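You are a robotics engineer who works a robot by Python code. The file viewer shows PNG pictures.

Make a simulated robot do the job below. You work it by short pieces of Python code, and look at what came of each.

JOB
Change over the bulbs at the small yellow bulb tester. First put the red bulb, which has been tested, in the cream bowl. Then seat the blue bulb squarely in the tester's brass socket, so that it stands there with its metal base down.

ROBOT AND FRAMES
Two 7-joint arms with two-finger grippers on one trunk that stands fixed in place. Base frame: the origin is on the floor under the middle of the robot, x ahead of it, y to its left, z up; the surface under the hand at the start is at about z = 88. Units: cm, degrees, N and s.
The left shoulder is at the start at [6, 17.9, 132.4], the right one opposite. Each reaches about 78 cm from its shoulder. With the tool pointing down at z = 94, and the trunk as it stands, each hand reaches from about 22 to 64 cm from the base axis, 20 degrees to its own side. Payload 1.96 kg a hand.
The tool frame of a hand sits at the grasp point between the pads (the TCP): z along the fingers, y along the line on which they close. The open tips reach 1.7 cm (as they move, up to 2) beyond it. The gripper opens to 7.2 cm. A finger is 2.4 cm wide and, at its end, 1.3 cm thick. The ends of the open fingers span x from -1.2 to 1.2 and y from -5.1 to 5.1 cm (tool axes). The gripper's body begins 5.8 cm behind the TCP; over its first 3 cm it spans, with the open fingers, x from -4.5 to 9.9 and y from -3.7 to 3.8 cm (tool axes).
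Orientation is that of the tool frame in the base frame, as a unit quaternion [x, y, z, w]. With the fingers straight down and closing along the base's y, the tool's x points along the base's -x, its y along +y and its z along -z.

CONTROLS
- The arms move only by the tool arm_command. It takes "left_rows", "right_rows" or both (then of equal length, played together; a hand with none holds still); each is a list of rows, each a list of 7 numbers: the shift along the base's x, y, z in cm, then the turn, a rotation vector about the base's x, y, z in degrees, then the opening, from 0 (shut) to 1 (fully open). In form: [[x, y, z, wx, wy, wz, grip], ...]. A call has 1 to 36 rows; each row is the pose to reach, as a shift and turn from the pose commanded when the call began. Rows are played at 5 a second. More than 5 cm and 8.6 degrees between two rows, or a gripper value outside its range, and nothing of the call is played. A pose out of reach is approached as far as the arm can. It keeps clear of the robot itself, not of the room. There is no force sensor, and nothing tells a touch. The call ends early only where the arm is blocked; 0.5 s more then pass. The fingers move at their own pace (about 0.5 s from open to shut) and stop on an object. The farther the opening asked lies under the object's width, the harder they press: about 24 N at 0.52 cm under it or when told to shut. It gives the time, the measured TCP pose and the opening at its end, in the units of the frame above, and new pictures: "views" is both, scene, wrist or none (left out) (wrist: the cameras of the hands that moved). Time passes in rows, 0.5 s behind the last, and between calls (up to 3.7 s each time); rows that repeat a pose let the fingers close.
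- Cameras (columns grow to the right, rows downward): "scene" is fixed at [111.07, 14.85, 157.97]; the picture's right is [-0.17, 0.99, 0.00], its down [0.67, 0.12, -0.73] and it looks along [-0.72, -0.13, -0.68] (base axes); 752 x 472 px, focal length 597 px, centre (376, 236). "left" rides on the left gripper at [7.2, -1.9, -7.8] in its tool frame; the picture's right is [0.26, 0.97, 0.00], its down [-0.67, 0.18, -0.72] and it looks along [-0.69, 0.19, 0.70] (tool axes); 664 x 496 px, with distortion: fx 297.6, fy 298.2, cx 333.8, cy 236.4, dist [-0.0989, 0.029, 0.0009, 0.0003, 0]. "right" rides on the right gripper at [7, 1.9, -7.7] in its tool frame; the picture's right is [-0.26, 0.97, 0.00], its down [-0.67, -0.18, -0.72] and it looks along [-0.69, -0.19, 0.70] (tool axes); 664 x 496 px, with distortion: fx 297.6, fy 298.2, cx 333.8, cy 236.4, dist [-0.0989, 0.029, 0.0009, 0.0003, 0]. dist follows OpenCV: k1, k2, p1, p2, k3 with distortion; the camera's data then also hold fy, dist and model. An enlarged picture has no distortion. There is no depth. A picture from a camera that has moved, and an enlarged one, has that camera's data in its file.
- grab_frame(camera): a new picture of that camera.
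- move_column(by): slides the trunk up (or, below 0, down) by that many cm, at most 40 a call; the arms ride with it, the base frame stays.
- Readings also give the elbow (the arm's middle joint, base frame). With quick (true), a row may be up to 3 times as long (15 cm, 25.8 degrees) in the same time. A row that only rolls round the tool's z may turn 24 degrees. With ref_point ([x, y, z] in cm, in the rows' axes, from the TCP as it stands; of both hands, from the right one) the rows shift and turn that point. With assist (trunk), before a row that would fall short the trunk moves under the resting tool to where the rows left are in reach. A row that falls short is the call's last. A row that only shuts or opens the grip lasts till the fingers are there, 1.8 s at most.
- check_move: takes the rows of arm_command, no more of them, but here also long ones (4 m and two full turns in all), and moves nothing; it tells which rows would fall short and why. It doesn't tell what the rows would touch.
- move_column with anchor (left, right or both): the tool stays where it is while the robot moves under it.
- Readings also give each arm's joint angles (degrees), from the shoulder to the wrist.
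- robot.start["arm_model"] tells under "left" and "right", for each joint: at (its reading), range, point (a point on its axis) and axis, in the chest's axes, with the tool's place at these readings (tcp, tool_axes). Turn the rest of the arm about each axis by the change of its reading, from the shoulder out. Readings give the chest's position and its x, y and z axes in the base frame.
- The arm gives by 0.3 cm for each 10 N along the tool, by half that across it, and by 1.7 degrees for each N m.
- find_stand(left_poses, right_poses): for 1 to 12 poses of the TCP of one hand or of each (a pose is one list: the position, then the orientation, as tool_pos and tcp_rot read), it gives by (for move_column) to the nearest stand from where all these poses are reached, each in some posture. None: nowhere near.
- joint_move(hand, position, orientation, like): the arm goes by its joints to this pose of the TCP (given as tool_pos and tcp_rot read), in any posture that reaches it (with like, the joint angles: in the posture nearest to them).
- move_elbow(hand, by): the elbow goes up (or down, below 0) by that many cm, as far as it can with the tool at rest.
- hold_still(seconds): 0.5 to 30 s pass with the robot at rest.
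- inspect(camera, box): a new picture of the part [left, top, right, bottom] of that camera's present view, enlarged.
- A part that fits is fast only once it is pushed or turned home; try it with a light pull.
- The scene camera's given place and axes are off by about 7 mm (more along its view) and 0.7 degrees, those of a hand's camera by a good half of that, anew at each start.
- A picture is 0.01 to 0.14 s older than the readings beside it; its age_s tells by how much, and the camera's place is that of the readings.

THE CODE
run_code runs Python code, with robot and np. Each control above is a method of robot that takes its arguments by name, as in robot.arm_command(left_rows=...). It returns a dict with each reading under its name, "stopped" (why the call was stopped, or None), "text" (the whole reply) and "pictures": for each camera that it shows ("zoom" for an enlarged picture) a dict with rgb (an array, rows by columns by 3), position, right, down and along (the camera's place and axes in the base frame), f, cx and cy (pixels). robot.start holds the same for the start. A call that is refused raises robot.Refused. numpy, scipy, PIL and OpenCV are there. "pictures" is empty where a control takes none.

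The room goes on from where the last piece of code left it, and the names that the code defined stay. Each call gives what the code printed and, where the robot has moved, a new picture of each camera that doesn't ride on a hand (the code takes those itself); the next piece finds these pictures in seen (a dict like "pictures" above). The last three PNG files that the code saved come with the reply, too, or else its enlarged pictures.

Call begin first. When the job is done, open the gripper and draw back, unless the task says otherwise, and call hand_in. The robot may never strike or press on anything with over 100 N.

Request:
begin()

```text
The code runs in /workdir/runs/start0.
time: 0.0
left_tool_pos: [38.39, 22.88, 124.77]
left_tcp_rot: [0.0, 1.0, 0.001, -0.001]
left_width: 7.2
left_joint angles: [9.3, 3.4, 0.5, 122.3, 0.0, 54.3, -8.7]
left_elbow: [10.96, 18.68, 159.07]
right_tool_pos: [38.49, -11.67, 116.59]
right_tcp_rot: [0.0, 1.0, -0.001, -0.001]
right_width: 7.18
right_joint angles: [-14.4, 15.3, -3.8, 125.6, 1.6, 39.1, 9.4]
right_elbow: [16.0, -15.47, 157.56]
trunk travel left (down, up): [-86.9, 12.1]
chest position: [0.17, 0.02, 132.42]
chest axes: [[1.0, -0.0002, -0.0014], [0.0002, 1.0, -0.0003], [0.0014, 0.0003, 1.0]]
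at 0 s; pictures: scene
```

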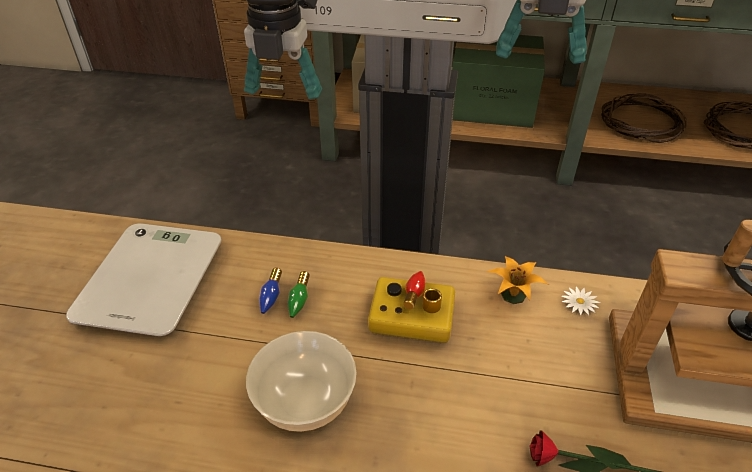

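```python
import numpy as np
from PIL import Image
print(robot.start.keys())
print(robot.start['arm_model'])
r=robot.inspect(camera='scene',box=[350,250,475,350])
Image.fromarray(r['pictures']['zoom']['rgb']).save('a.png')
print(r['text'])
r=robot.inspect(camera='scene',box=[230,250,355,350])
Image.fromarray(r['pictures']['zoom']['rgb']).save('b.png')
l=robot.grab_frame(camera='left');rr=robot.grab_frame(camera='right')
Image.fromarray(np.hstack([l['pictures']['left']['rgb'],rr['pictures']['right']['rgb']])).save('c.png')
print({k:v for k,v in l['pictures']['left'].items() if k!='rgb'})
print({k:v for k,v in robot.start['pictures']['scene'].items() if k!='rgb'})
```

```text
dict_keys(['stopped', 'text', 'time', 'left_tool_pos', 'left_tcp_rot', 'left_width', 'left_joint angles', 'left_elbow', 'right_tool_pos', 'right_tcp_rot', 'right_width', 'right_joint angles', 'right_elbow', 'trunk travel left (down, up)', 'chest position', 'chest axes', 'pictures', 'arm_model'])
{'left': {'at': [9.29, 3.4, 0.54, 122.29, -0.04, 54.3, -8.74], 'range': [[-129.0, 129.0], [-18.0, 155.0], [-147.0, 147.0], [2.0, 147.0], [-164.0, 164.0], [-115.0, 55.0], [-172.0, 172.0]], 'point': [[5.83, 17.82, -9.95], [5.82, 17.82, 0.05], [6.28, 17.89, 8.14], [10.77, 18.6, 26.8], [20.81, 20.14, 23.78], [37.92, 22.77, 11.38], [37.93, 22.77, 4.38]], 'axis': [[-0.0014, -0.0003, 1.0], [-0.1615, 0.9869, 0.0], [-0.0571, -0.0093, -0.9983], [-0.1523, 0.9883, -0.0005], [-0.8036, -0.1235, 0.5822], [-0.1519, 0.9884, 0.0001], [-0.0016, -0.0003, 1.0]], 'slides': [False, False, False, False, False, False, False], 'tcp': [37.95, 22.78, -7.42], 'tool_axes': [[-1.0, 0.0001, -0.0016], [0.0001, 1.0, 0.0003], [0.0016, 0.0003, -1.0]]}, 'right': {'at': [-14.39, 15.34, -3.82, 125.55, 1.58, 39.1, 9.45], 'range': [[-129.0, 129.0],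 [-18.0, 155.0], [-147.0, 147.0], [2.0, 147.0], [-164.0, 164.0], [-115.0, 55.0], [-172.0, 172.0]], 'point': [[5.83, -17.89, -9.96], [5.82, -17.89, 0.04], [7.88, -17.36, 7.85], [15.98, -15.52, 25.18], [24.85, -13.94, 19.6], [38.13, -11.73, 3.11], [38.15, -11.72, -3.89]], 'axis': [[0.0014, 0.0003, -1.0], [-0.2485, 0.9686, -0.0001], [0.2549, 0.0655, 0.9648], [-0.1858, 0.9824, -0.0176], [0.6238, 0.1041, -0.7746], [-0.1648, 0.9863, -0.0002], [0.0023, 0.0002, -1.0]], 'slides': [False, False, False, False, False, False, False], 'tcp': [38.18, -11.72, -15.69], 'tool_axes': [[-1.0, -0.0006, -0.0023], [-0.0006, 1.0, 0.0002], [0.0023, 0.0002, -1.0]]}}
4.72 times; it has an f, cx and cy of its own
{'position': array([ 31.07,  20.84, 132.55]), 'right': array([-0.2609,  0.9653,  0.0016]), 'down': array([0.6755, 0.1814, 0.7146]), 'along': array([ 0.6896,  0.1876, -0.6995]), 'f': 297.6, 'cx': 333.8, 'cy': 236.4, 'fy': 298.2, 'dist': array([-0.0989,  0.029 ,  0.0009,  0.0003,  0.    ]), 'model': 'radial', 'age_s': 0.052}
{'position': array([111.07,  14.85, 157.97]), 'right': array([-0.1709,  0.9853,  0.    ]), 'down': array([ 0.6715,  0.1165, -0.7318]), 'along': array([-0.721 , -0.1251, -0.6816]), 'f': 597.3, 'cx': 376.0, 'cy': 236.0, 'age_s': 0.032}
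at 0 s; pictures: a.png, b.png, c.png
```

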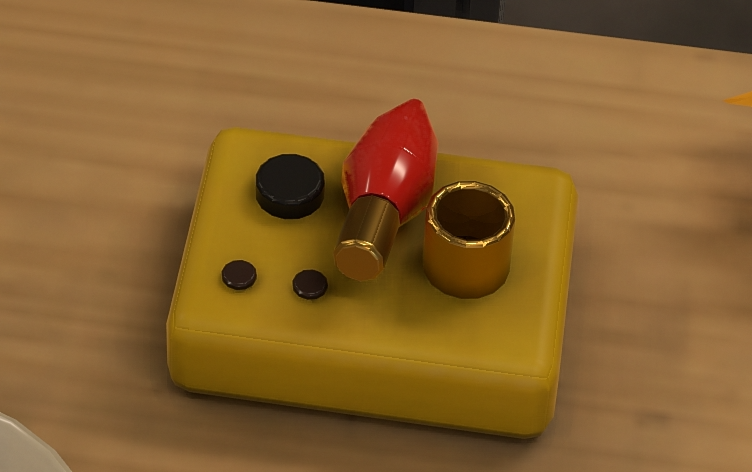

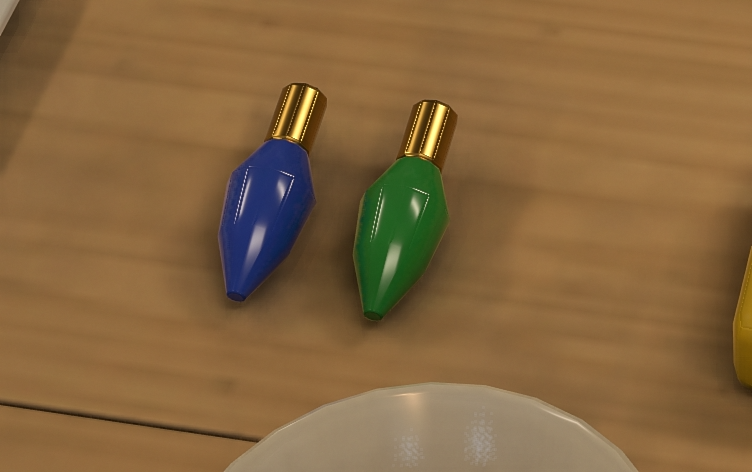

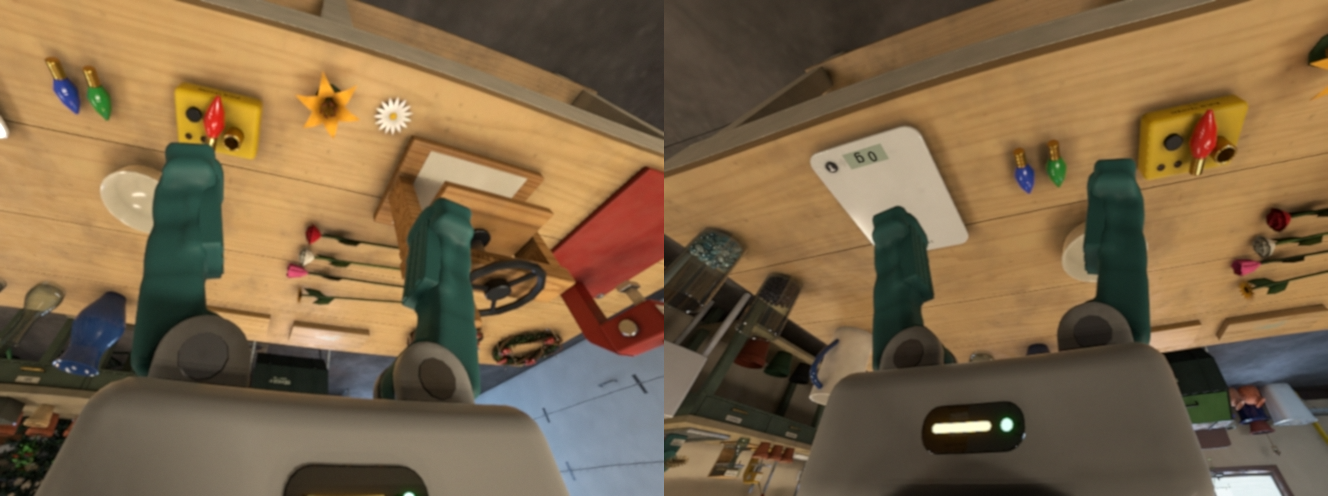

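```python
import cv2
from scipy.spatial.transform import Rotation as R
def ray(c,u,v):
    if 'dist' in c and c['dist'] is not None and np.any(c['dist']):
        K=np.array([[c['f'],0,c['cx']],[0,c.get('fy',c['f']),c['cy']],[0,0,1]])
        p=cv2.undistortPoints(np.array([[[u,v]]],float),K,np.array(c['dist']))[0,0]
        x,y=p
    else:
        x=(u-c['cx'])/c['f'];y=(v-c['cy'])/c.get('fy',c['f'])
    d=np.array(c['along'])+x*np.array(c['right'])+y*np.array(c['down'])
    return np.array(c['position'],float),d/np.linalg.norm(d)
def onz(c,u,v,z):
    o,d=ray(c,u,v); return o+d*(z-o[2])/d[2]
def tri(rays):
    A=np.zeros((3,3));b=np.zeros(3)
    for o,d in rays:
        P=np.eye(3)-np.outer(d,d);A+=P;b+=P@o
    p=np.linalg.solve(A,b)
    return p,[np.linalg.norm(np.cross(p-o,d)).round(2) for o,d in rays]
def proj(c,p):
    q=np.array(p,float)-c['position']
    x=q@c['right']/(q@c['along']);y=q@c['down']/(q@c['along'])
    if 'dist' in c and c['dist'] is not None and np.any(c['dist']):
        k1,k2,p1,p2,k3=c['dist'];r2=x*x+y*y
        rad=1+k1*r2+k2*r2*r2+k3*r2**3
        x,y=x*rad+2*p1*x*y+p2*(r2+2*x*x),y*rad+p1*(r2+2*y*y)+2*p2*x*y
    return np.array([c['f']*x+c['cx'],c.get('fy',c['f'])*y+c['cy']])
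np.set_printoptions(precision=2,suppress=True)
S=robot.start['pictures']['scene'];L0=l['pictures']['left'];R0=rr['pictures']['right']
for n,(u,v) in dict(bluebase=(276,270),bluetip=(263,313),greenbase=(305,273),greentip=(292,317),bowl=(301,381)).items():
    print(n,onz(S,u,v,89))
z1=robot.inspect(camera='left',box=[160,60,290,180])['pictures']['zoom']
z2=robot.inspect(camera='right',box=[460,80,600,200])['pictures']['zoom']
z3=robot.inspect(camera='right',box=[320,120,430,210])['pictures']['zoom']
for n,z in zip('abc',[z1,z2,z3]):
    Image.fromarray(z['rgb']).save(n+'.png');print({k:v for k,v in z.items() if k!='rgb'},z['rgb'].shape)
```

```text
bluebase [ 48.69 -12.18  89.  ]
bluetip [ 57.55 -11.5   89.  ]
greenbase [48.54 -7.45 89.  ]
greentip [57.55 -7.04 89.  ]
bowl [68.   -2.85 89.  ]
{'position': array([ 31.07,  20.84, 132.55]), 'right': array([-0.26,  0.97,  0.  ]), 'down': array([0.68, 0.18, 0.71]), 'along': array([ 0.69,  0.19, -0.7 ]), 'f': 1130.8, 'cx': 767.5, 'cy': 713.2, 'age_s': 0.052} (498, 664, 3)
{'position': array([ 31.38,  -9.73, 124.21]), 'right': array([ 0.26,  0.97, -0.  ]), 'down': array([ 0.68, -0.18,  0.72]), 'along': array([ 0.69, -0.19, -0.7 ]), 'f': 1116.1, 'cx': -451.1, 'cy': 637.1, 'age_s': 0.037} (498, 664, 3)
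{'position': array([ 31.38,  -9.73, 124.21]), 'right': array([ 0.26,  0.97, -0.  ]), 'down': array([ 0.68, -0.18,  0.72]), 'along': array([ 0.69, -0.19, -0.7 ]), 'f': 1596.0, 'cx': 104.8, 'cy': 639.3, 'age_s': 0.037} (498, 664, 3)
at 0 s; pictures: a.png, b.png, c.png
```

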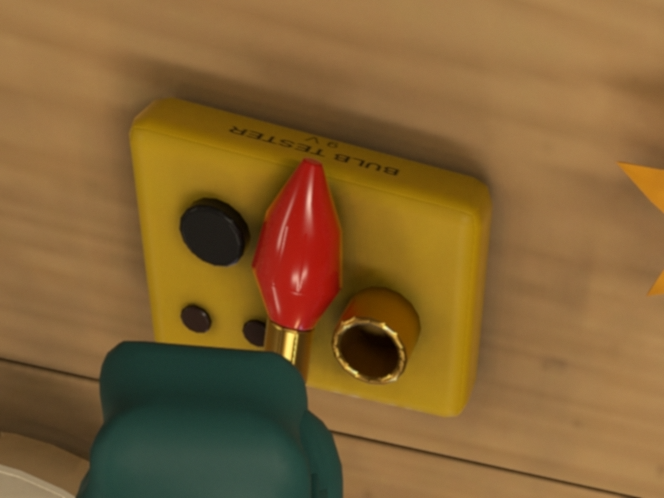

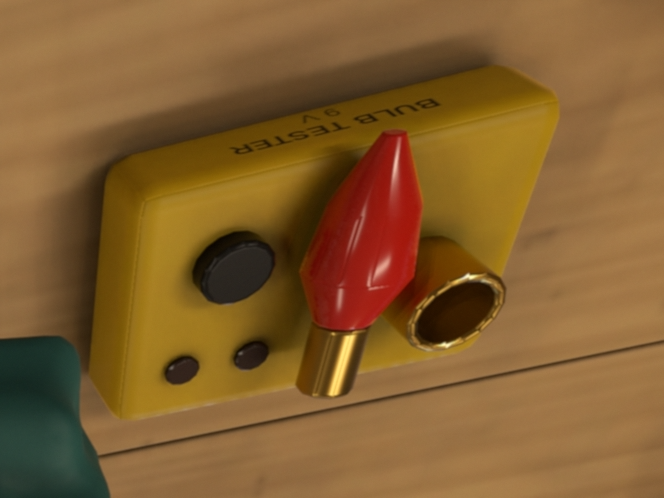

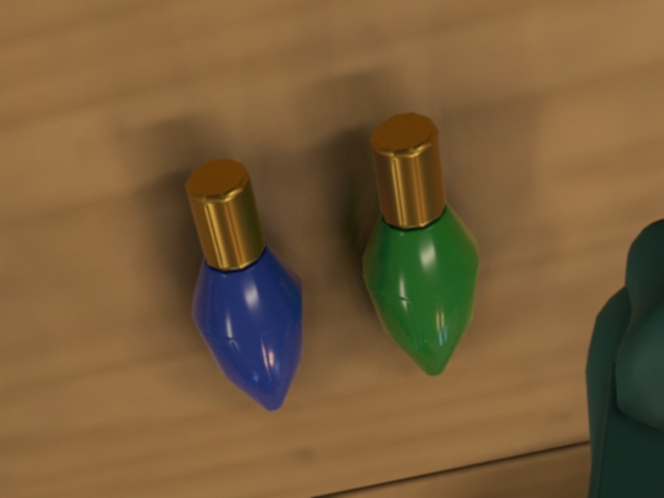

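```python
s1=robot.inspect(camera='scene',box=[350,250,475,350])['pictures']['zoom']
s2=robot.inspect(camera='scene',box=[230,250,355,350])['pictures']['zoom']
print('red tip',tri([ray(s1,414,102),ray(z1,312,162),ray(z2,395,133)]))
print('red base',tri([ray(s1,358,261),ray(z2,322,386)]))
print('socket top',tri([ray(s1,470,213),ray(z1,368,350),ray(z2,456,311)]))
print('button top',tri([ray(s1,290,178),ray(z1,211,234),ray(z2,234,271)]))
print('led1',tri([ray(s1,239,272),ray(z1,195,319),ray(z2,181,371)]))
print('led2',tri([ray(s1,310,282),ray(z2,251,357)]))
print('blue tip',tri([ray(s2,236,296),ray(z3,272,405)]))
print('blue base',tri([ray(s2,304,92),ray(z3,217,177)]))
print('green tip',tri([ray(s2,373,315),ray(z3,434,371)]))
print('green base',tri([ray(s2,436,108),ray(z3,404,132)]))
Image.fromarray(robot.inspect(camera='scene',box=[235,320,370,440])['pictures']['zoom']['rgb']).save('a.png')
```

```text
red tip (array([48.96, 10.1 , 92.75]), [np.float64(0.77), np.float64(0.33), np.float64(0.62)])
red base (array([56.73,  9.47, 93.71]), [np.float64(0.63), np.float64(0.63)])
socket top (array([54.53, 12.38, 94.11]), [np.float64(0.77), np.float64(0.31), np.float64(0.53)])
button top (array([52.47,  6.6 , 92.46]), [np.float64(0.8), np.float64(0.35), np.float64(0.57)])
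led1 (array([56.14,  5.63, 92.09]), [np.float64(0.76), np.float64(0.33), np.float64(0.51)])
led2 (array([56.32,  8.  , 92.  ]), [np.float64(0.63), np.float64(0.63)])
blue tip (array([ 57.91, -11.82,  89.52]), [np.float64(0.46), np.float64(0.46)])
blue base (array([ 50.18, -11.76,  90.79]), [np.float64(0.43), np.float64(0.43)])
green tip (array([57.95, -7.42, 89.48]), [np.float64(0.5), np.float64(0.5)])
green base (array([50.18, -7.36, 90.75]), [np.float64(0.51), np.float64(0.51)])
at 0 s; pictures: a.png
```

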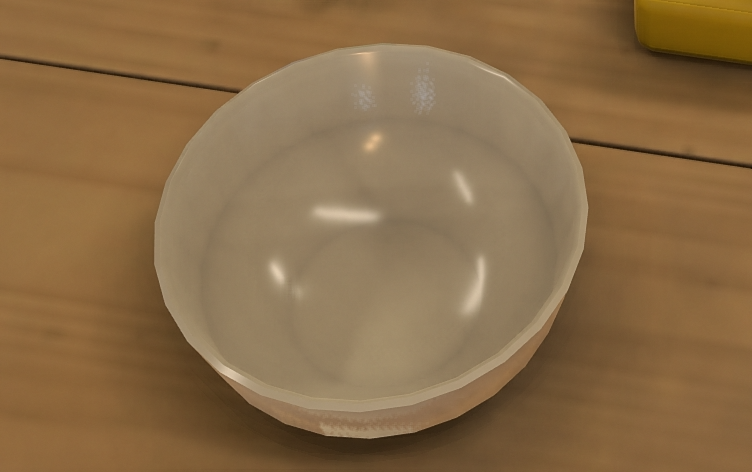

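```python
from scipy.spatial.transform import Slerp
ST=dict(robot.start)
def upd(r):
    for k,v in r.items():
        if k not in('pictures',): ST[k]=v
    if r.get('stopped'): print('STOPPED:',r['stopped'])
    return r
def pose(h): return np.array(ST[h+'_tool_pos'],float),R.from_quat(ST[h+'_tcp_rot'])
CMD={h:pose(h) for h in('left','right')}
GR={'left':1.0,'right':1.0}
RD=R.from_quat([0,1,0,0])
def ori(yaw=0,pitch=0,roll=0):
    # pitch>0: fingers point forward (+x, before yaw); roll about tool z
    return R.from_euler('z',yaw,degrees=True)*R.from_euler('y',-pitch,degrees=True)*RD*R.from_euler('z',roll,degrees=True)
def mkrows(h,p,q,g=None,v=3.0,w=7.0,n=None):
    p0,q0=CMD[h];dp=np.array(p,float)-p0;dr=(q*q0.inv()).as_rotvec(degrees=True)
    if n is None: n=max(1,int(np.ceil(max(np.linalg.norm(dp)/v,np.linalg.norm(dr)/w))))
    g=GR[h] if g is None else g
    return [list(dp*k/n)+list(dr*k/n)+[g] for k in range(1,n+1)]
def show(h):
    p,q=pose(h);print(h,'pos',p,'err',p-CMD[h][0],'rerr',(q*CMD[h][1].inv()).as_rotvec(degrees=True),'w',ST[h+'_width'],'q',ST[h+'_joint angles'],'elbow',ST[h+'_elbow'],'chest z',ST['chest position'][2])
def chk(h,p,q=None):
    q=CMD[h][1] if q is None else q
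    rows=mkrows(h,p,q)
    if len(rows)>36: rows=mkrows(h,p,q,n=36)
    r=robot.check_move(**{h+'_rows':rows});print(r['text']);return r
def go(h,p=None,q=None,g=None,v=3.0,w=7.0,quiet=False,hold=1):
    p=CMD[h][0] if p is None else np.array(p,float);q=CMD[h][1] if q is None else q
    rows=mkrows(h,p,q,g,v,w)
    if len(rows)+hold>36:
        p0,q0=CMD[h];qm=R.from_rotvec((q*q0.inv()).as_rotvec()/2)*q0
        r=go(h,(p0+p)/2,qm,g,v,w,True,0)
        if r.get('stopped'): return r
        return go(h,p,q,g,v,w,quiet,hold)
    rows+= [rows[-1]]*hold
    r=upd(robot.arm_command(**{h+'_rows':rows}))
    if g is not None: GR[h]=g
    CMD[h]=(p,q)
    if r.get('stopped'):
        print(r['text']);CMD[h]=pose(h)
    if not quiet: show(h)
    return r
def snap(cam):
    c=robot.grab_frame(camera=cam)['pictures'][cam]
    c=dict(c);c['cam']=cam
    if cam!='scene': c['tcp']=pose(cam)
    return c
def zoom(cam,box):
    c=dict(robot.inspect(camera=cam,box=[int(round(b)) for b in box])['pictures']['zoom']);c['cam']=cam
    if cam!='scene': c['tcp']=pose(cam)
    return c
def zoomat(cam,p,half=60):
    c=snap(cam);u,v=proj(c,p);H,W=c['rgb'].shape[:2]
    hv=half*H/W
    u=np.clip(u,half,W-half);v=np.clip(v,hv,H-hv)
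    return zoom(cam,[u-half,v-hv,u+half,v+hv])
def save(n,*cs):
    ims=[c['rgb'] if isinstance(c,dict) else c for c in cs]
    H=max(i.shape[0] for i in ims)
    ims=[np.pad(i,((0,H-i.shape[0]),(0,0),(0,0))) for i in ims]
    Image.fromarray(np.hstack(ims)).save(n+'.png')
V={}
for u,v in [(301,332),(303,428),(247,384),(356,375)]: print(onz(S,u,v,95))
chk('left',[50,12,108],ori(0,0))
go('left',[50,12,108],ori(0,0))
V['l1f']=snap('left');V['l1']=zoomat('left',[53.5,9.5,92.5],110)
save('a',V['l1f'],V['l1'])
```

```text
[64.46 -3.28 95.  ]
[77.81  0.56 95.  ]
[73.29 -7.7  95.  ]
[69.75  5.17 95.  ]
every row is in reach
left pos [ 49.98  11.88 108.  ] err [-0.02 -0.12  0.  ] rerr [0.11 0.11 0.  ] w 7.2 q [-5.2, 45.3, 3.1, 95.4, -3.5, 39.4, 10.1] elbow [27.57, 15.56, 148.73] chest z 132.34
at 3 s; pictures: scene, a.png
```

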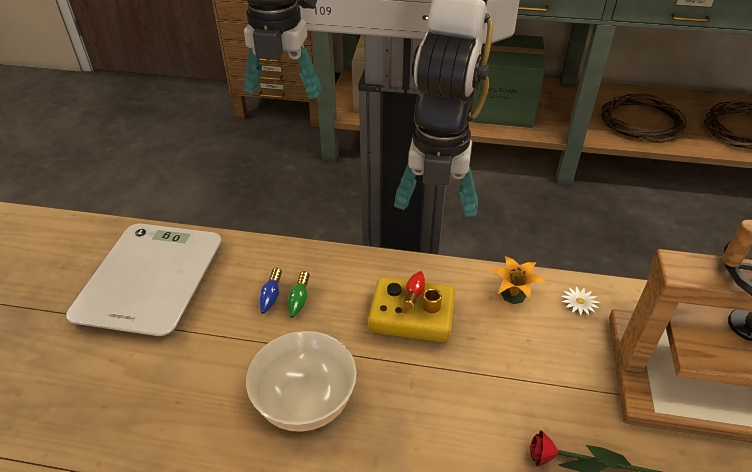

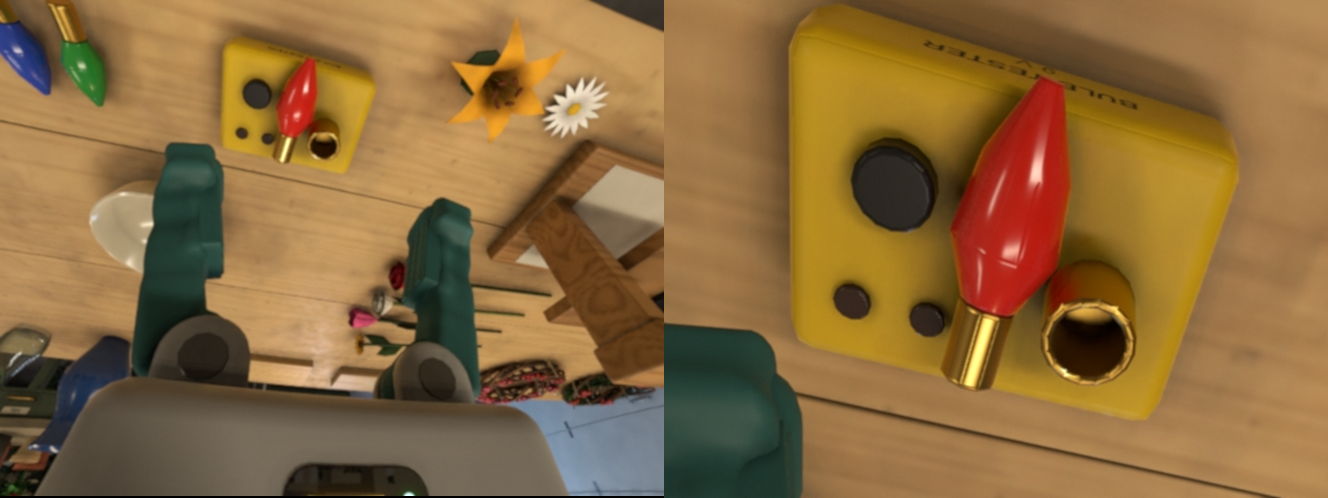

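```python
LV=[]
def view(h,lst,p,q,tgt=[53.5,9.5,92.5],half=110):
    r=go(h,p,q,quiet=True,hold=2)
    f=snap(h);z=zoomat(h,tgt,half);lst.append((f,z));return r
LV.append((V['l1f'],V['l1']))
poses=[([50,10,101],ori(0,0)),([56,10,104],ori(0,-12)),([52,10,103],ori(45,0)),([52,10,103],ori(80,0)),([52,10,103],ori(-45,0)),([52,10,103],ori(-85,0)),([47,9,102],ori(0,15))]
for p,q in poses:
    view('left',LV,p,q);show('left')
def grid(n,cs,cols=3,s=1.0):
    ims=[c['rgb'] if isinstance(c,dict) else c for c in cs]
    ims=[cv2.resize(i,None,fx=s,fy=s,interpolation=cv2.INTER_AREA) for i in ims]
    H=max(i.shape[0] for i in ims);W=max(i.shape[1] for i in ims)
    ims=[np.pad(i,((0,H-i.shape[0]),(0,W-i.shape[1]),(0,0))) for i in ims]
    while len(ims)%cols: ims.append(np.zeros_like(ims[0]))
    Image.fromarray(np.vstack([np.hstack(ims[i:i+cols]) for i in range(0,len(ims),cols)])).save(n+'.png')
grid('a',[z for f,z in LV[:4]],2);grid('b',[z for f,z in LV[4:]],2)
```

```text
left pos [ 49.77   9.9  101.12] err [-0.23 -0.1   0.12] rerr [0.11 0.11 0.  ] w 7.2 q [-8.5, 56.6, 2.4, 90.5, -3.7, 33.1, 13.0] elbow [30.22, 14.2, 144.44] chest z 132.34
left pos [ 53.95   9.89 103.3 ] err [-2.05 -0.11 -0.7 ] rerr [ 0.   -3.85  0.  ] w 7.2 q [-6.6, 64.5, 3.8, 68.8, -2.7, 54.8, 10.2] elbow [31.43, 14.5, 140.97] chest z 132.34
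left pos [ 49.87   9.86 102.11] err [-2.13 -0.14 -0.89] rerr [ 2.84 -2.67  0.18] w 7.2 q [-18.9, 54.4, -9.0, 93.4, 7.6, 30.7, 52.6] elbow [28.72, 10.74, 145.57] chest z 132.34
left pos [ 49.98   9.87 102.18] err [-2.02 -0.13 -0.82] rerr [ 3.92 -0.75 -0.07] w 7.2 q [-25.4, 56.6, -17.1, 91.1, 18.0, 35.2, 80.8] elbow [28.28, 8.38, 144.42] chest z 132.34
left pos [ 49.97   9.78 102.13] err [-2.03 -0.22 -0.87] rerr [-2.86 -2.41  0.03] w 7.2 q [2.6, 54.8, 14.8, 94.3, -18.9, 30.3, -22.9] elbow [29.77, 17.87, 145.41] chest z 132.34
left pos [ 49.93   9.82 102.12] err [-2.07 -0.18 -0.88] rerr [-3.81 -0.09  0.03] w 7.2 q [10.3, 57.9, 24.4, 92.3, -29.7, 35.5, -57.0] elbow [30.41, 20.93, 144.08] chest z 132.34
left pos [ 44.9    8.81 101.22] err [-2.1  -0.19 -0.78] rerr [-0.23 -3.76 -0.03] w 7.2 q [-22.0, 47.3, -7.0, 117.5, 6.5, -2.6, 11.5] elbow [26.44, 9.93, 148.15] chest z 132.34
at 18 s; pictures: scene, a.png, b.png
```

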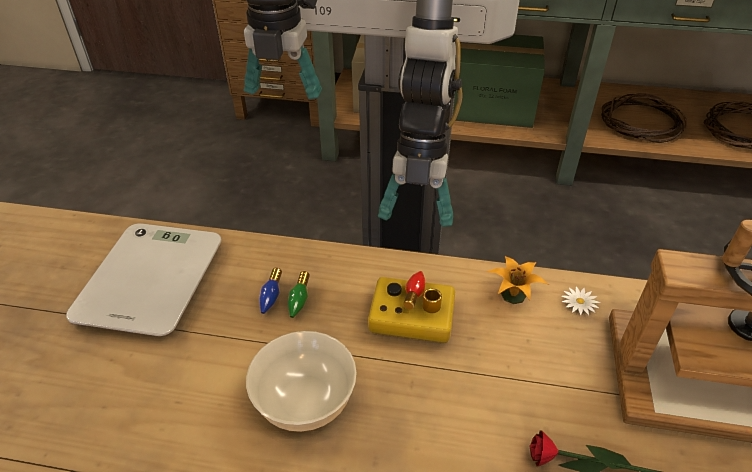

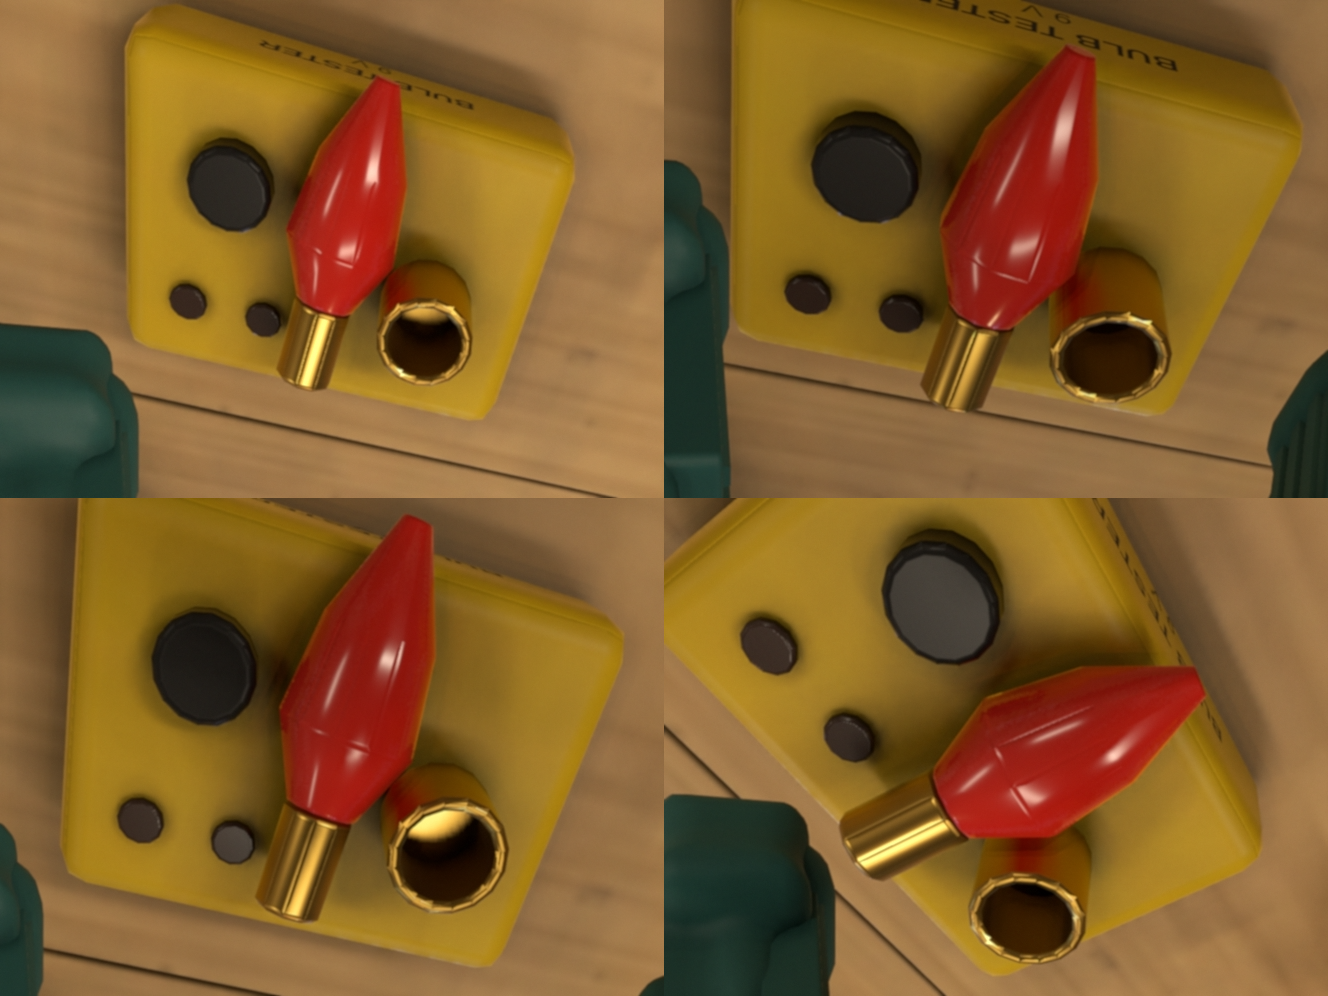

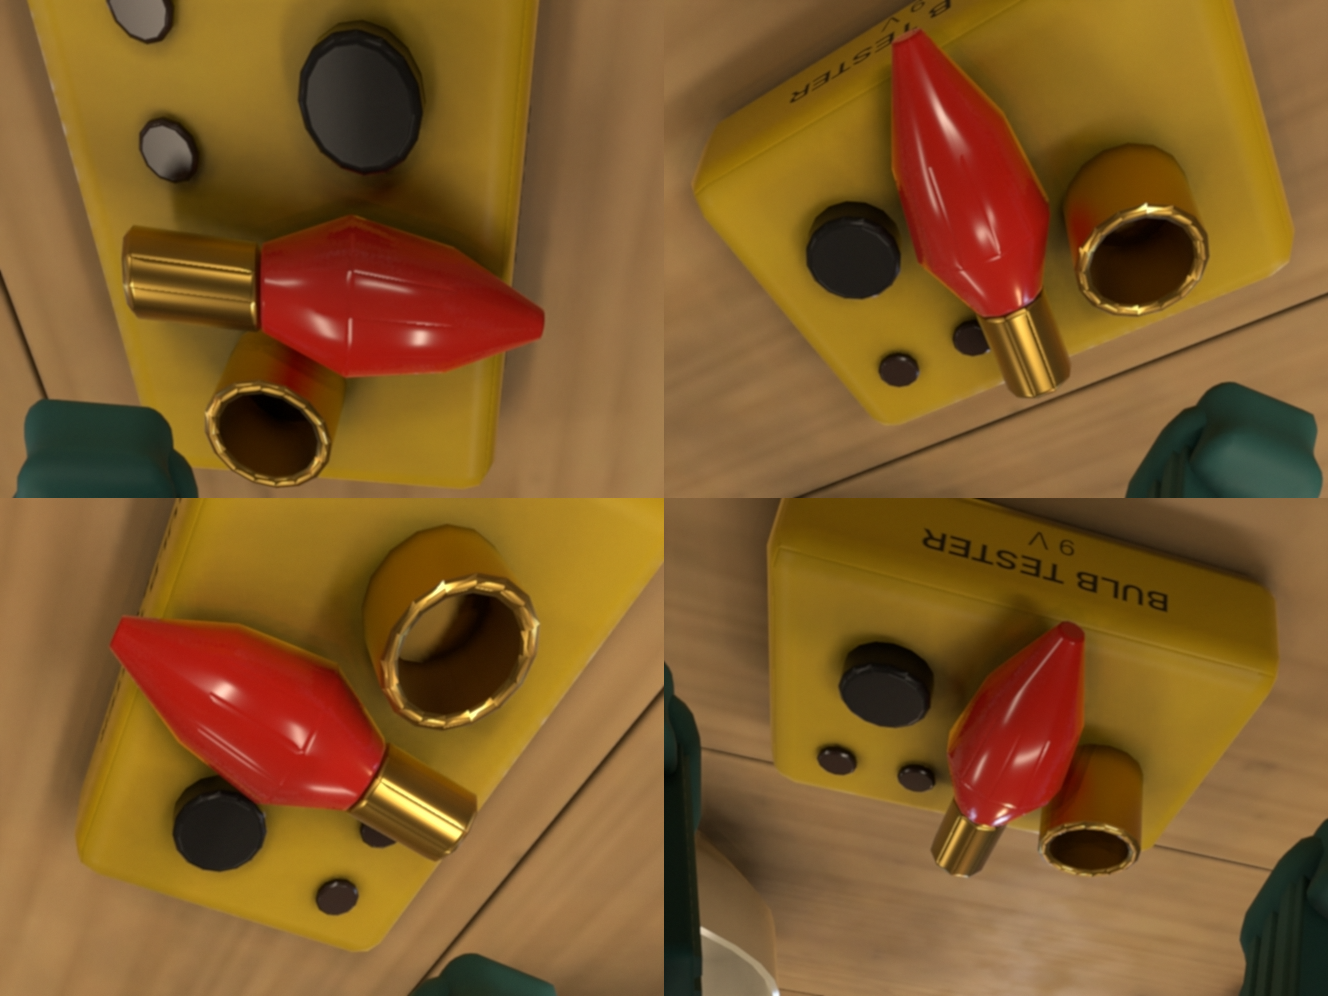

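```python
def mkrows(h,p,q,g=None,v=3.0,w=7.0,n=None):
    p0,q0=pose(h);dp=np.array(p,float)-p0;dr=(q*q0.inv()).as_rotvec(degrees=True)
    if n is None: n=max(1,int(np.ceil(max(np.linalg.norm(dp)/v,np.linalg.norm(dr)/w))))
    g=GR[h] if g is None else g
    return [list(dp*k/n)+list(dr*k/n)+[g] for k in range(1,n+1)]
CMD['left']=pose('left')
from scipy.optimize import least_squares
obsL=[dict(btn=(230,190),led1=(187,303),led2=(262,321),sock=(424,342),rtip=(389,82)),
dict(btn=(201,174),led1=(143,296),led2=(237,315),sock=(446,357),rtip=(417,50)),
dict(btn=(204,172),led1=(140,323),led2=(233,345),sock=(447,357),rtip=(418,20)),
dict(btn=(277,105),led1=(104,149),led2=(184,241),sock=(364,420),rtip=(537,184)),
dict(btn=(360,103),led2=(167,151),sock=(268,433),rtip=(542,323)),
dict(btn=(189,257),led1=(234,371),sock=(479,260),rtip=(242,35)),
dict(btn=(219,333),led1=(337,400),sock=(460,153),rtip=(118,133)),
dict(btn=(221,198),led1=(173,264),led2=(252,281),sock=(425,349),rtip=(407,133))]
CAL={'left':np.zeros(6),'right':np.zeros(6),'scene':np.zeros(6)}
def cor(c,x=None):
    x=CAL[c['cam']] if x is None else x
    M=np.array([c['right'],c['down'],c['along']]).T
    d=dict(c);M2=M@R.from_rotvec(x[3:],degrees=True).as_matrix()
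    d['position']=np.array(c['position'])+M@x[:3];d['right'],d['down'],d['along']=M2.T
    return d
names=['btn','led1','led2','sock','rtip']
def res(x):
    P=dict(zip(names,x[6:].reshape(-1,3)));o=[]
    for (f,z),ob in zip(LV,obsL):
        c=cor(z,x[:6])
        for n,uv in ob.items(): o+=list((proj(c,P[n])-uv)/2)
    return np.r_[o,x[:3]/0.4,x[3:6]/0.4]
x0=np.r_[np.zeros(6),52.5,6.6,92.5,56.1,5.6,92,56.3,8,92,54.5,12.4,94.1,49,10.1,92.7]
s=least_squares(res,x0);print(s.x[:6]);print(dict(zip(names,s.x[6:].reshape(-1,3))));print(s.fun*2)
print(np.sqrt(np.diag(np.linalg.inv(s.jac.T@s.jac))))
for f,z in LV:
    p,q=z['tcp'];print(q.inv().apply(z['position']-p),q.inv().apply(z['along'])*100,z['age_s'])
```

```text
[0.22 0.21 0.21 0.04 0.5  0.15]
{'btn': array([52.54,  6.88, 92.4 ]), 'led1': array([56.32,  5.86, 91.97]), 'led2': array([56.3 ,  8.12, 92.01]), 'sock': array([54.61, 12.82, 94.06]), 'rtip': array([48.83, 10.44, 92.68])}
[ 0.75  0.95  1.22  0.56  2.3   1.3   2.89  2.1   1.67 -0.65  1.24  2.81
  0.87  0.67  0.91  1.75  0.65  1.   -0.06  3.33  0.17 -3.14 -0.88 -2.51
  0.01 -1.98  0.82 -0.27  0.69 -1.89 -1.5   4.83 -2.32  2.29 -1.    3.48
 -2.79  2.41 -2.33  1.64  3.31 -4.13  2.32 -3.62  1.36 -2.36  2.02 -3.22
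  2.51  4.02  2.05  2.44  1.86  3.32  3.2   4.14 -2.61 -2.37 -3.23 -2.53
 -4.26 -1.5  -5.21 -2.63 -1.07 -2.99 -1.86 -1.96 -0.75 -0.47 -1.04 -2.91
 -0.66 -1.93  1.12  1.04  1.03  0.2   2.51  0.77]
[0.07 0.11 0.18 0.19 0.23 0.21 0.03 0.03 0.11 0.06 0.05 0.12 0.06 0.04
 0.12 0.04 0.03 0.12 0.02 0.02 0.1 ]
[ 7.28 -1.97 -7.85] [-69.11  18.61  69.84] 0.044
[ 7.23 -2.07 -7.84] [-69.04  18.59  69.92] 0.035
[ 7.16 -2.01 -7.82] [-69.06  18.66  69.88] 0.032
[ 7.24 -1.94 -7.83] [-69.07  18.66  69.88] 0.044
[ 7.2  -1.96 -7.8 ] [-69.14  18.83  69.76] 0.04
[ 7.36 -2.05 -7.79] [-69.23  18.5   69.75] 0.03
[ 7.22 -2.02 -7.94] [-69.04  18.73  69.87] 0.025
[ 7.27 -1.95 -7.82] [-69.02  18.73  69.88] 0.051
at 18 s; pictures: none, as the robot has not moved
```

```python
CAL['left']=s.x[:6].copy();PT=dict(zip(names,s.x[6:].reshape(-1,3)))
def projN(c,P):
    q=np.atleast_2d(P)-c['position'];z=q@c['along'];x=q@c['right']/z;y=q@c['down']/z
    if 'dist' in c and c['dist'] is not None and np.any(c['dist']):
        k1,k2,p1,p2,k3=c['dist'];r2=x*x+y*y;rad=1+k1*r2+k2*r2*r2+k3*r2**3
        x,y=x*rad+2*p1*x*y+p2*(r2+2*x*x),y*rad+p1*(r2+2*y*y)+2*p2*x*y
    return np.c_[c['f']*x+c['cx'],c.get('fy',c['f'])*y+c['cy']]
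def ring(p,a,r,n=40):
    a=a/np.linalg.norm(a);e=np.cross(a,[0.3,0.9,0.1]);e/=np.linalg.norm(e);f=np.cross(a,e);t=np.arange(n)*2*np.pi/n
    return p+r*(np.outer(np.cos(t),e)+np.outer(np.sin(t),f))
from scipy.spatial import ConvexHull
def hulldist(pts,q):
    h=ConvexHull(pts);return (q@h.equations[:,:2].T+h.equations[:,2]).max(1)
def contour(mask,step=4):
    mask=cv2.morphologyEx(mask.astype(np.uint8),cv2.MORPH_OPEN,np.ones((3,3),np.uint8))
    cs,_=cv2.findContours(mask,cv2.RETR_EXTERNAL,cv2.CHAIN_APPROX_NONE)
    c=max(cs,key=cv2.contourArea)[:,0,:].astype(float);return c[::step]
def redmask(im):
    im=im.astype(float);return (im[...,0]>2.6*im[...,1])&(im[...,0]>70)&(im[...,2]>0.45*im[...,1])
CR=[contour(redmask(z['rgb'])) for f,z in LV]
def axis(az,el): 
    az,el=np.radians([az,el]);return np.array([np.cos(el)*np.cos(az),np.cos(el)*np.sin(az),np.sin(el)])
def glass(tip,a,prof): return np.vstack([ring(tip+a*s_,a,r_) for s_,r_ in prof])
def resb(x):
    tip=x[:3];a=axis(x[3],x[4]);prof=[(0,x[5]),(x[6],x[7]),(x[8],x[9]),(x[10],x[11])];G=glass(tip,a,prof);o=[]
    for i,((f,z),cc) in enumerate(zip(LV,CR)):
        o+=list(hulldist(projN(cor(z),G)+x[12+2*i:14+2*i],cc))
    return np.r_[o,x[12:]/1.0]
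sb=least_squares(resb,np.r_[48.83,10.44,92.68,-5,8,0.3,2,1.15,3.8,1.5,5.5,0.8,np.zeros(16)],loss='soft_l1')
print(sb.x)
ims=[]
x=sb.x;tip=x[:3];a=axis(x[3],x[4]);prof=[(0,x[5]),(x[6],x[7]),(x[8],x[9]),(x[10],x[11])]
def drawr(im,c,P,col=(0,255,255),off=0):
    cv2.polylines(im,[np.round((projN(c,P)+off)*16).astype(np.int32)],True,col,1,cv2.LINE_AA,4)
for i,(f,z) in enumerate(LV):
    im=z['rgb'].copy();c=cor(z);off=x[12+2*i:14+2*i]
    for s_,r_ in prof+[(x[10],0.8),(7.9,0.8)]: drawr(im,c,ring(tip+a*s_,a,r_),off=off)
    for r_ in(1.0,1.3): drawr(im,c,ring(PT['sock'],np.array([0,0,1.]),r_),(0,255,0),off)
    drawr(im,c,ring(PT['sock']-[0,0,2.3],np.array([0,0,1.]),1.3),(0,255,0),off)
    drawr(im,c,ring(PT['btn'],np.array([0,0,1.]),1.1),(0,255,0),off)
    ims.append(im)
grid('a',ims[:4],2);grid('b',ims[4:],2)
```

```text
[48.83 10.41 93.07 -6.08 10.42  0.24  2.12  0.94  3.91  1.22  5.53  0.58
 -1.99 -2.15 -1.22 -1.55 -2.77  5.19 -0.67 -4.07 -9.09  3.08 -3.16 -5.42
  3.65 -0.48 -0.51 -1.24]
at 18 s; pictures: a.png, b.png
```

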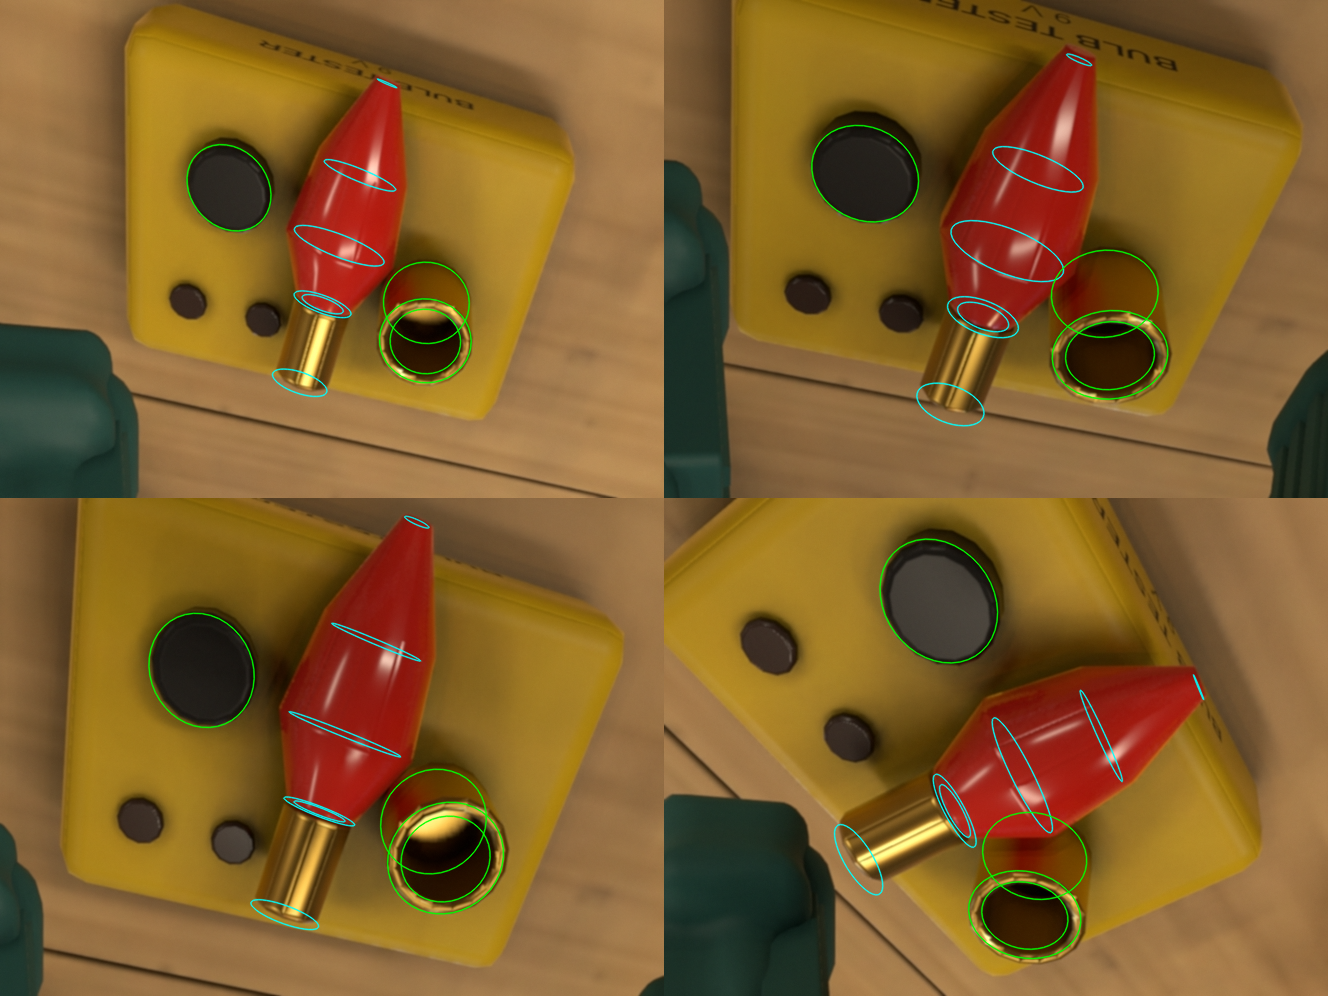

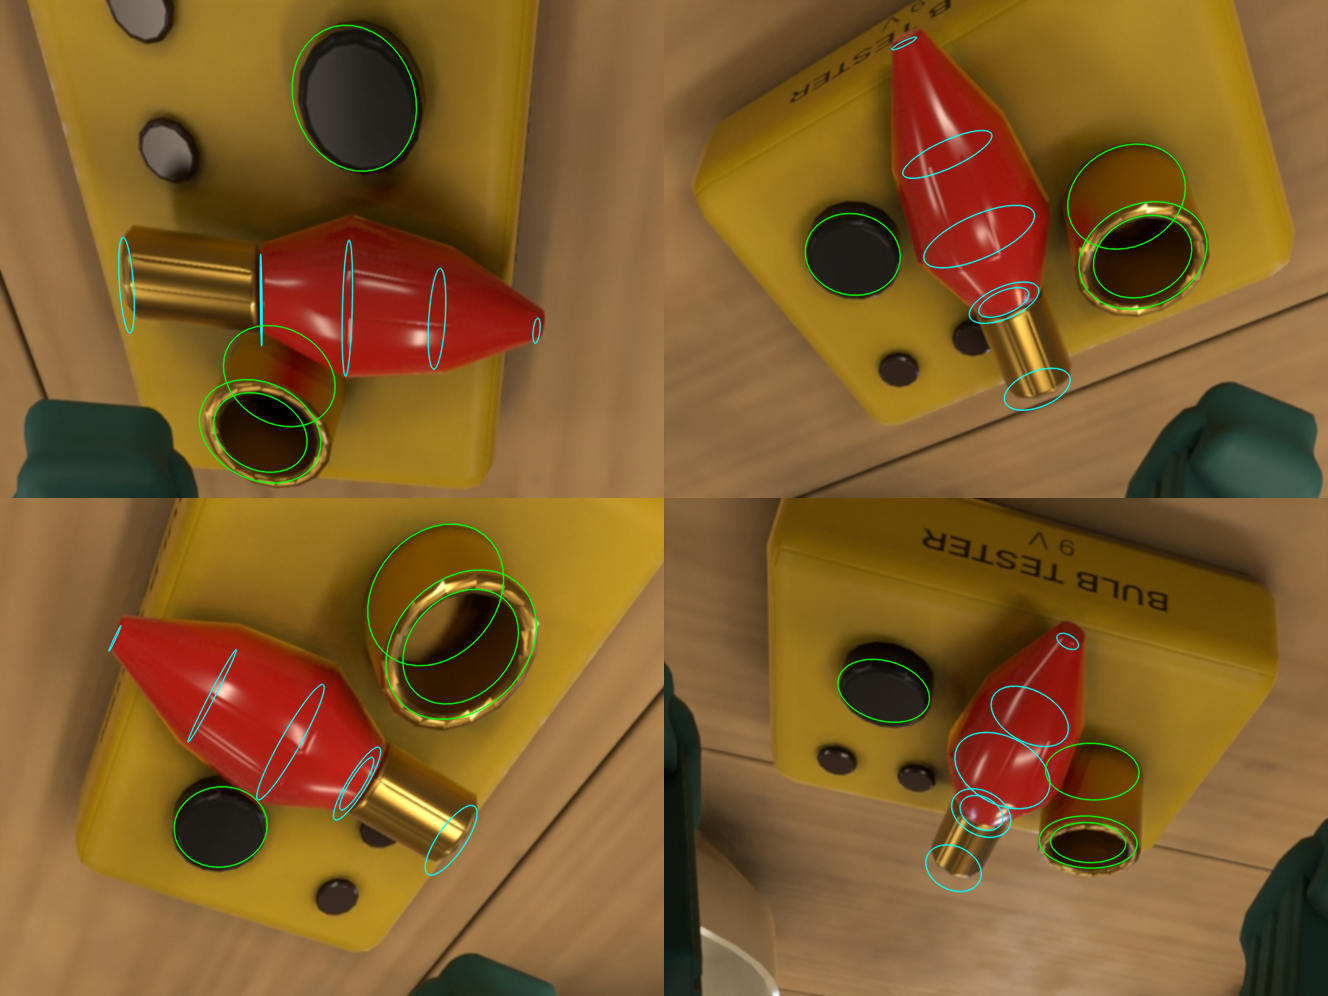

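```python
M={2:dict(tip=[(404,18),(431,25)],c2=[(322,114),(436,156)],wide=[(280,212),(413,260)],neck=[(288,303),(348,327)],end=[(256,400),(320,420)]),
4:dict(tip=[(542,309),(543,338)],c2=[(447,245),(440,371)],wide=[(353,215),(345,376)],neck=[(262,243),(261,331)],end=[(130,226),(130,318)]),
5:dict(wide=[(252,254),(385,202)],c2=[(229,176),(339,110)],tip=[(228,42),(257,30)],end=[(344,390),(405,366)],neck=[(318,316),(375,292)]),
6:dict(tip=[(122,120),(111,148)],c2=[(238,125),(176,240)],wide=[(338,164),(264,307)],neck=[(386,245),(348,309)],end=[(477,298),(437,362)]),
3:dict(tip=[(531,170),(541,199)],c2=[(438,168),(473,287)],wide=[(324,197),(388,339)],neck=[(269,271),(302,339)],end=[(176,326),(216,382)])}
# per view offsets from the fixed points
OFF=[np.mean([np.array(uv)-proj(cor(z),PT[n]) for n,uv in ob.items()],0) for (f,z),ob in zip(LV,obsL)]
RB={}
for n in ['tip','c2','wide','neck','end']:
    rs=[];an=[]
    for i in M:
        c=cor(LV[i][1]);(o,d1),(o,d2)=[ray(c,*(np.array(uv)-OFF[i])) for uv in M[i][n]]
        d=(d1+d2)/np.linalg.norm(d1+d2);rs.append((o,d));an.append(np.linalg.norm(d1-d2)/2)
    p,e=tri(rs);RB[n]=p
    print(n,p,np.array(e),'r',np.array([a_*np.linalg.norm(p-o) for a_,(o,d) in zip(an,rs)]),'s',np.linalg.norm(p-RB['tip']))
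a=RB['end']-RB['tip'];print(np.degrees(np.arctan2(a[1],a[0])),np.degrees(np.arcsin(a[2]/np.linalg.norm(a))))
```

```text
tip [48.84 10.44 92.73] [0.02 0.02 0.02 0.   0.02] r [0.27 0.28 0.29 0.26 0.28] s 0.0
c2 [50.81 10.25 93.01] [0.06 0.11 0.08 0.05 0.2 ] r [1.21 1.19 1.24 1.19 1.17] s 2.002348615434972
wide [52.85 10.03 93.24] [0.03 0.05 0.05 0.08 0.02] r [1.49 1.48 1.49 1.51 1.52] s 4.064745401159442
neck [54.53  9.84 93.59] [0.01 0.09 0.1  0.05 0.04] r [0.7  0.78 0.68 0.71 0.75] s 5.785431223288321
end [56.79  9.63 93.92] [0.03 0.01 0.07 0.04 0.05] r [0.77 0.79 0.77 0.75 0.7 ] s 8.076763480751174
-5.789058453125594 8.445934234295356
at 18 s; pictures: none, as the robot has not moved
```

```python
go('left',[40,26,114],ori(0,0))
RV=[]
poses=[([49,4,106],ori(0,0)),([50,7,102],ori(0,0)),([51,8,102],ori(45,0)),([52,9,102],ori(90,0)),([50,8,102],ori(-45,0)),([46,6,102],ori(10,15))]
for p,q in poses:
    view('right',RV,p,q);show('right')
grid('a',[z for f,z in RV[:4]],2);grid('b',[z for f,z in RV[4:]]+[RV[0][0],RV[4][0]],2)
```

```text
left pos [ 39.81  25.99 113.62] err [-0.19 -0.01 -0.38] rerr [-0.11 -0.11 -0.11] w 7.2 q [14.5, 22.6, 0.8, 121.7, -0.3, 35.6, -13.6] elbow [18.97, 21.32, 155.89] chest z 132.36
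right pos [ 48.9    3.92 106.04] err [-0.1  -0.08  0.04] rerr [-0.11  0.11  0.  ] w 7.18 q [-27.8, 53.9, -1.3, 83.1, 1.5, 43.0, 26.0] elbow [27.03, -6.77, 145.67] chest z 132.37
right pos [ 49.94   7.01 102.01] err [-0.06  0.01  0.01] rerr [ 0.   -0.23  0.  ] w 7.18 q [-30.4, 64.3, -1.2, 71.5, 1.6, 43.8, 28.8] elbow [28.11, -4.74, 140.95] chest z 132.37
right pos [ 51.14   7.88 101.97] err [ 0.14 -0.12 -0.03] rerr [-0.18  0.42  0.18] w 7.18 q [-25.3, 68.0, 7.7, 64.7, -9.6, 48.1, -10.5] elbow [29.63, -5.96, 139.55] chest z 132.37
right pos [ 51.97   9.04 101.94] err [-0.03  0.04 -0.06] rerr [ 0.24 -0.08 -0.16] w 7.18 q [-21.7, 71.6, 16.1, 59.2, -19.5, 51.2, -50.5] elbow [30.46, -6.93, 137.6] chest z 132.37
right pos [ 50.02   8.19 102.09] err [0.02 0.19 0.09] rerr [-0.26 -0.02 -0.18] w 7.18 q [-36.7, 66.1, -9.8, 68.7, 12.1, 46.2, 69.5] elbow [27.33, -2.71, 140.14] chest z 132.37
right pos [ 45.88   5.79 101.98] err [-0.12 -0.21 -0.02] rerr [0.11 0.25 0.43] w 7.18 q [-36.9, 52.8, -4.7, 98.6, -8.1, 15.1, 31.6] elbow [24.87, -3.88, 146.08] chest z 132.37
at 35 s; pictures: scene, a.png, b.png
```

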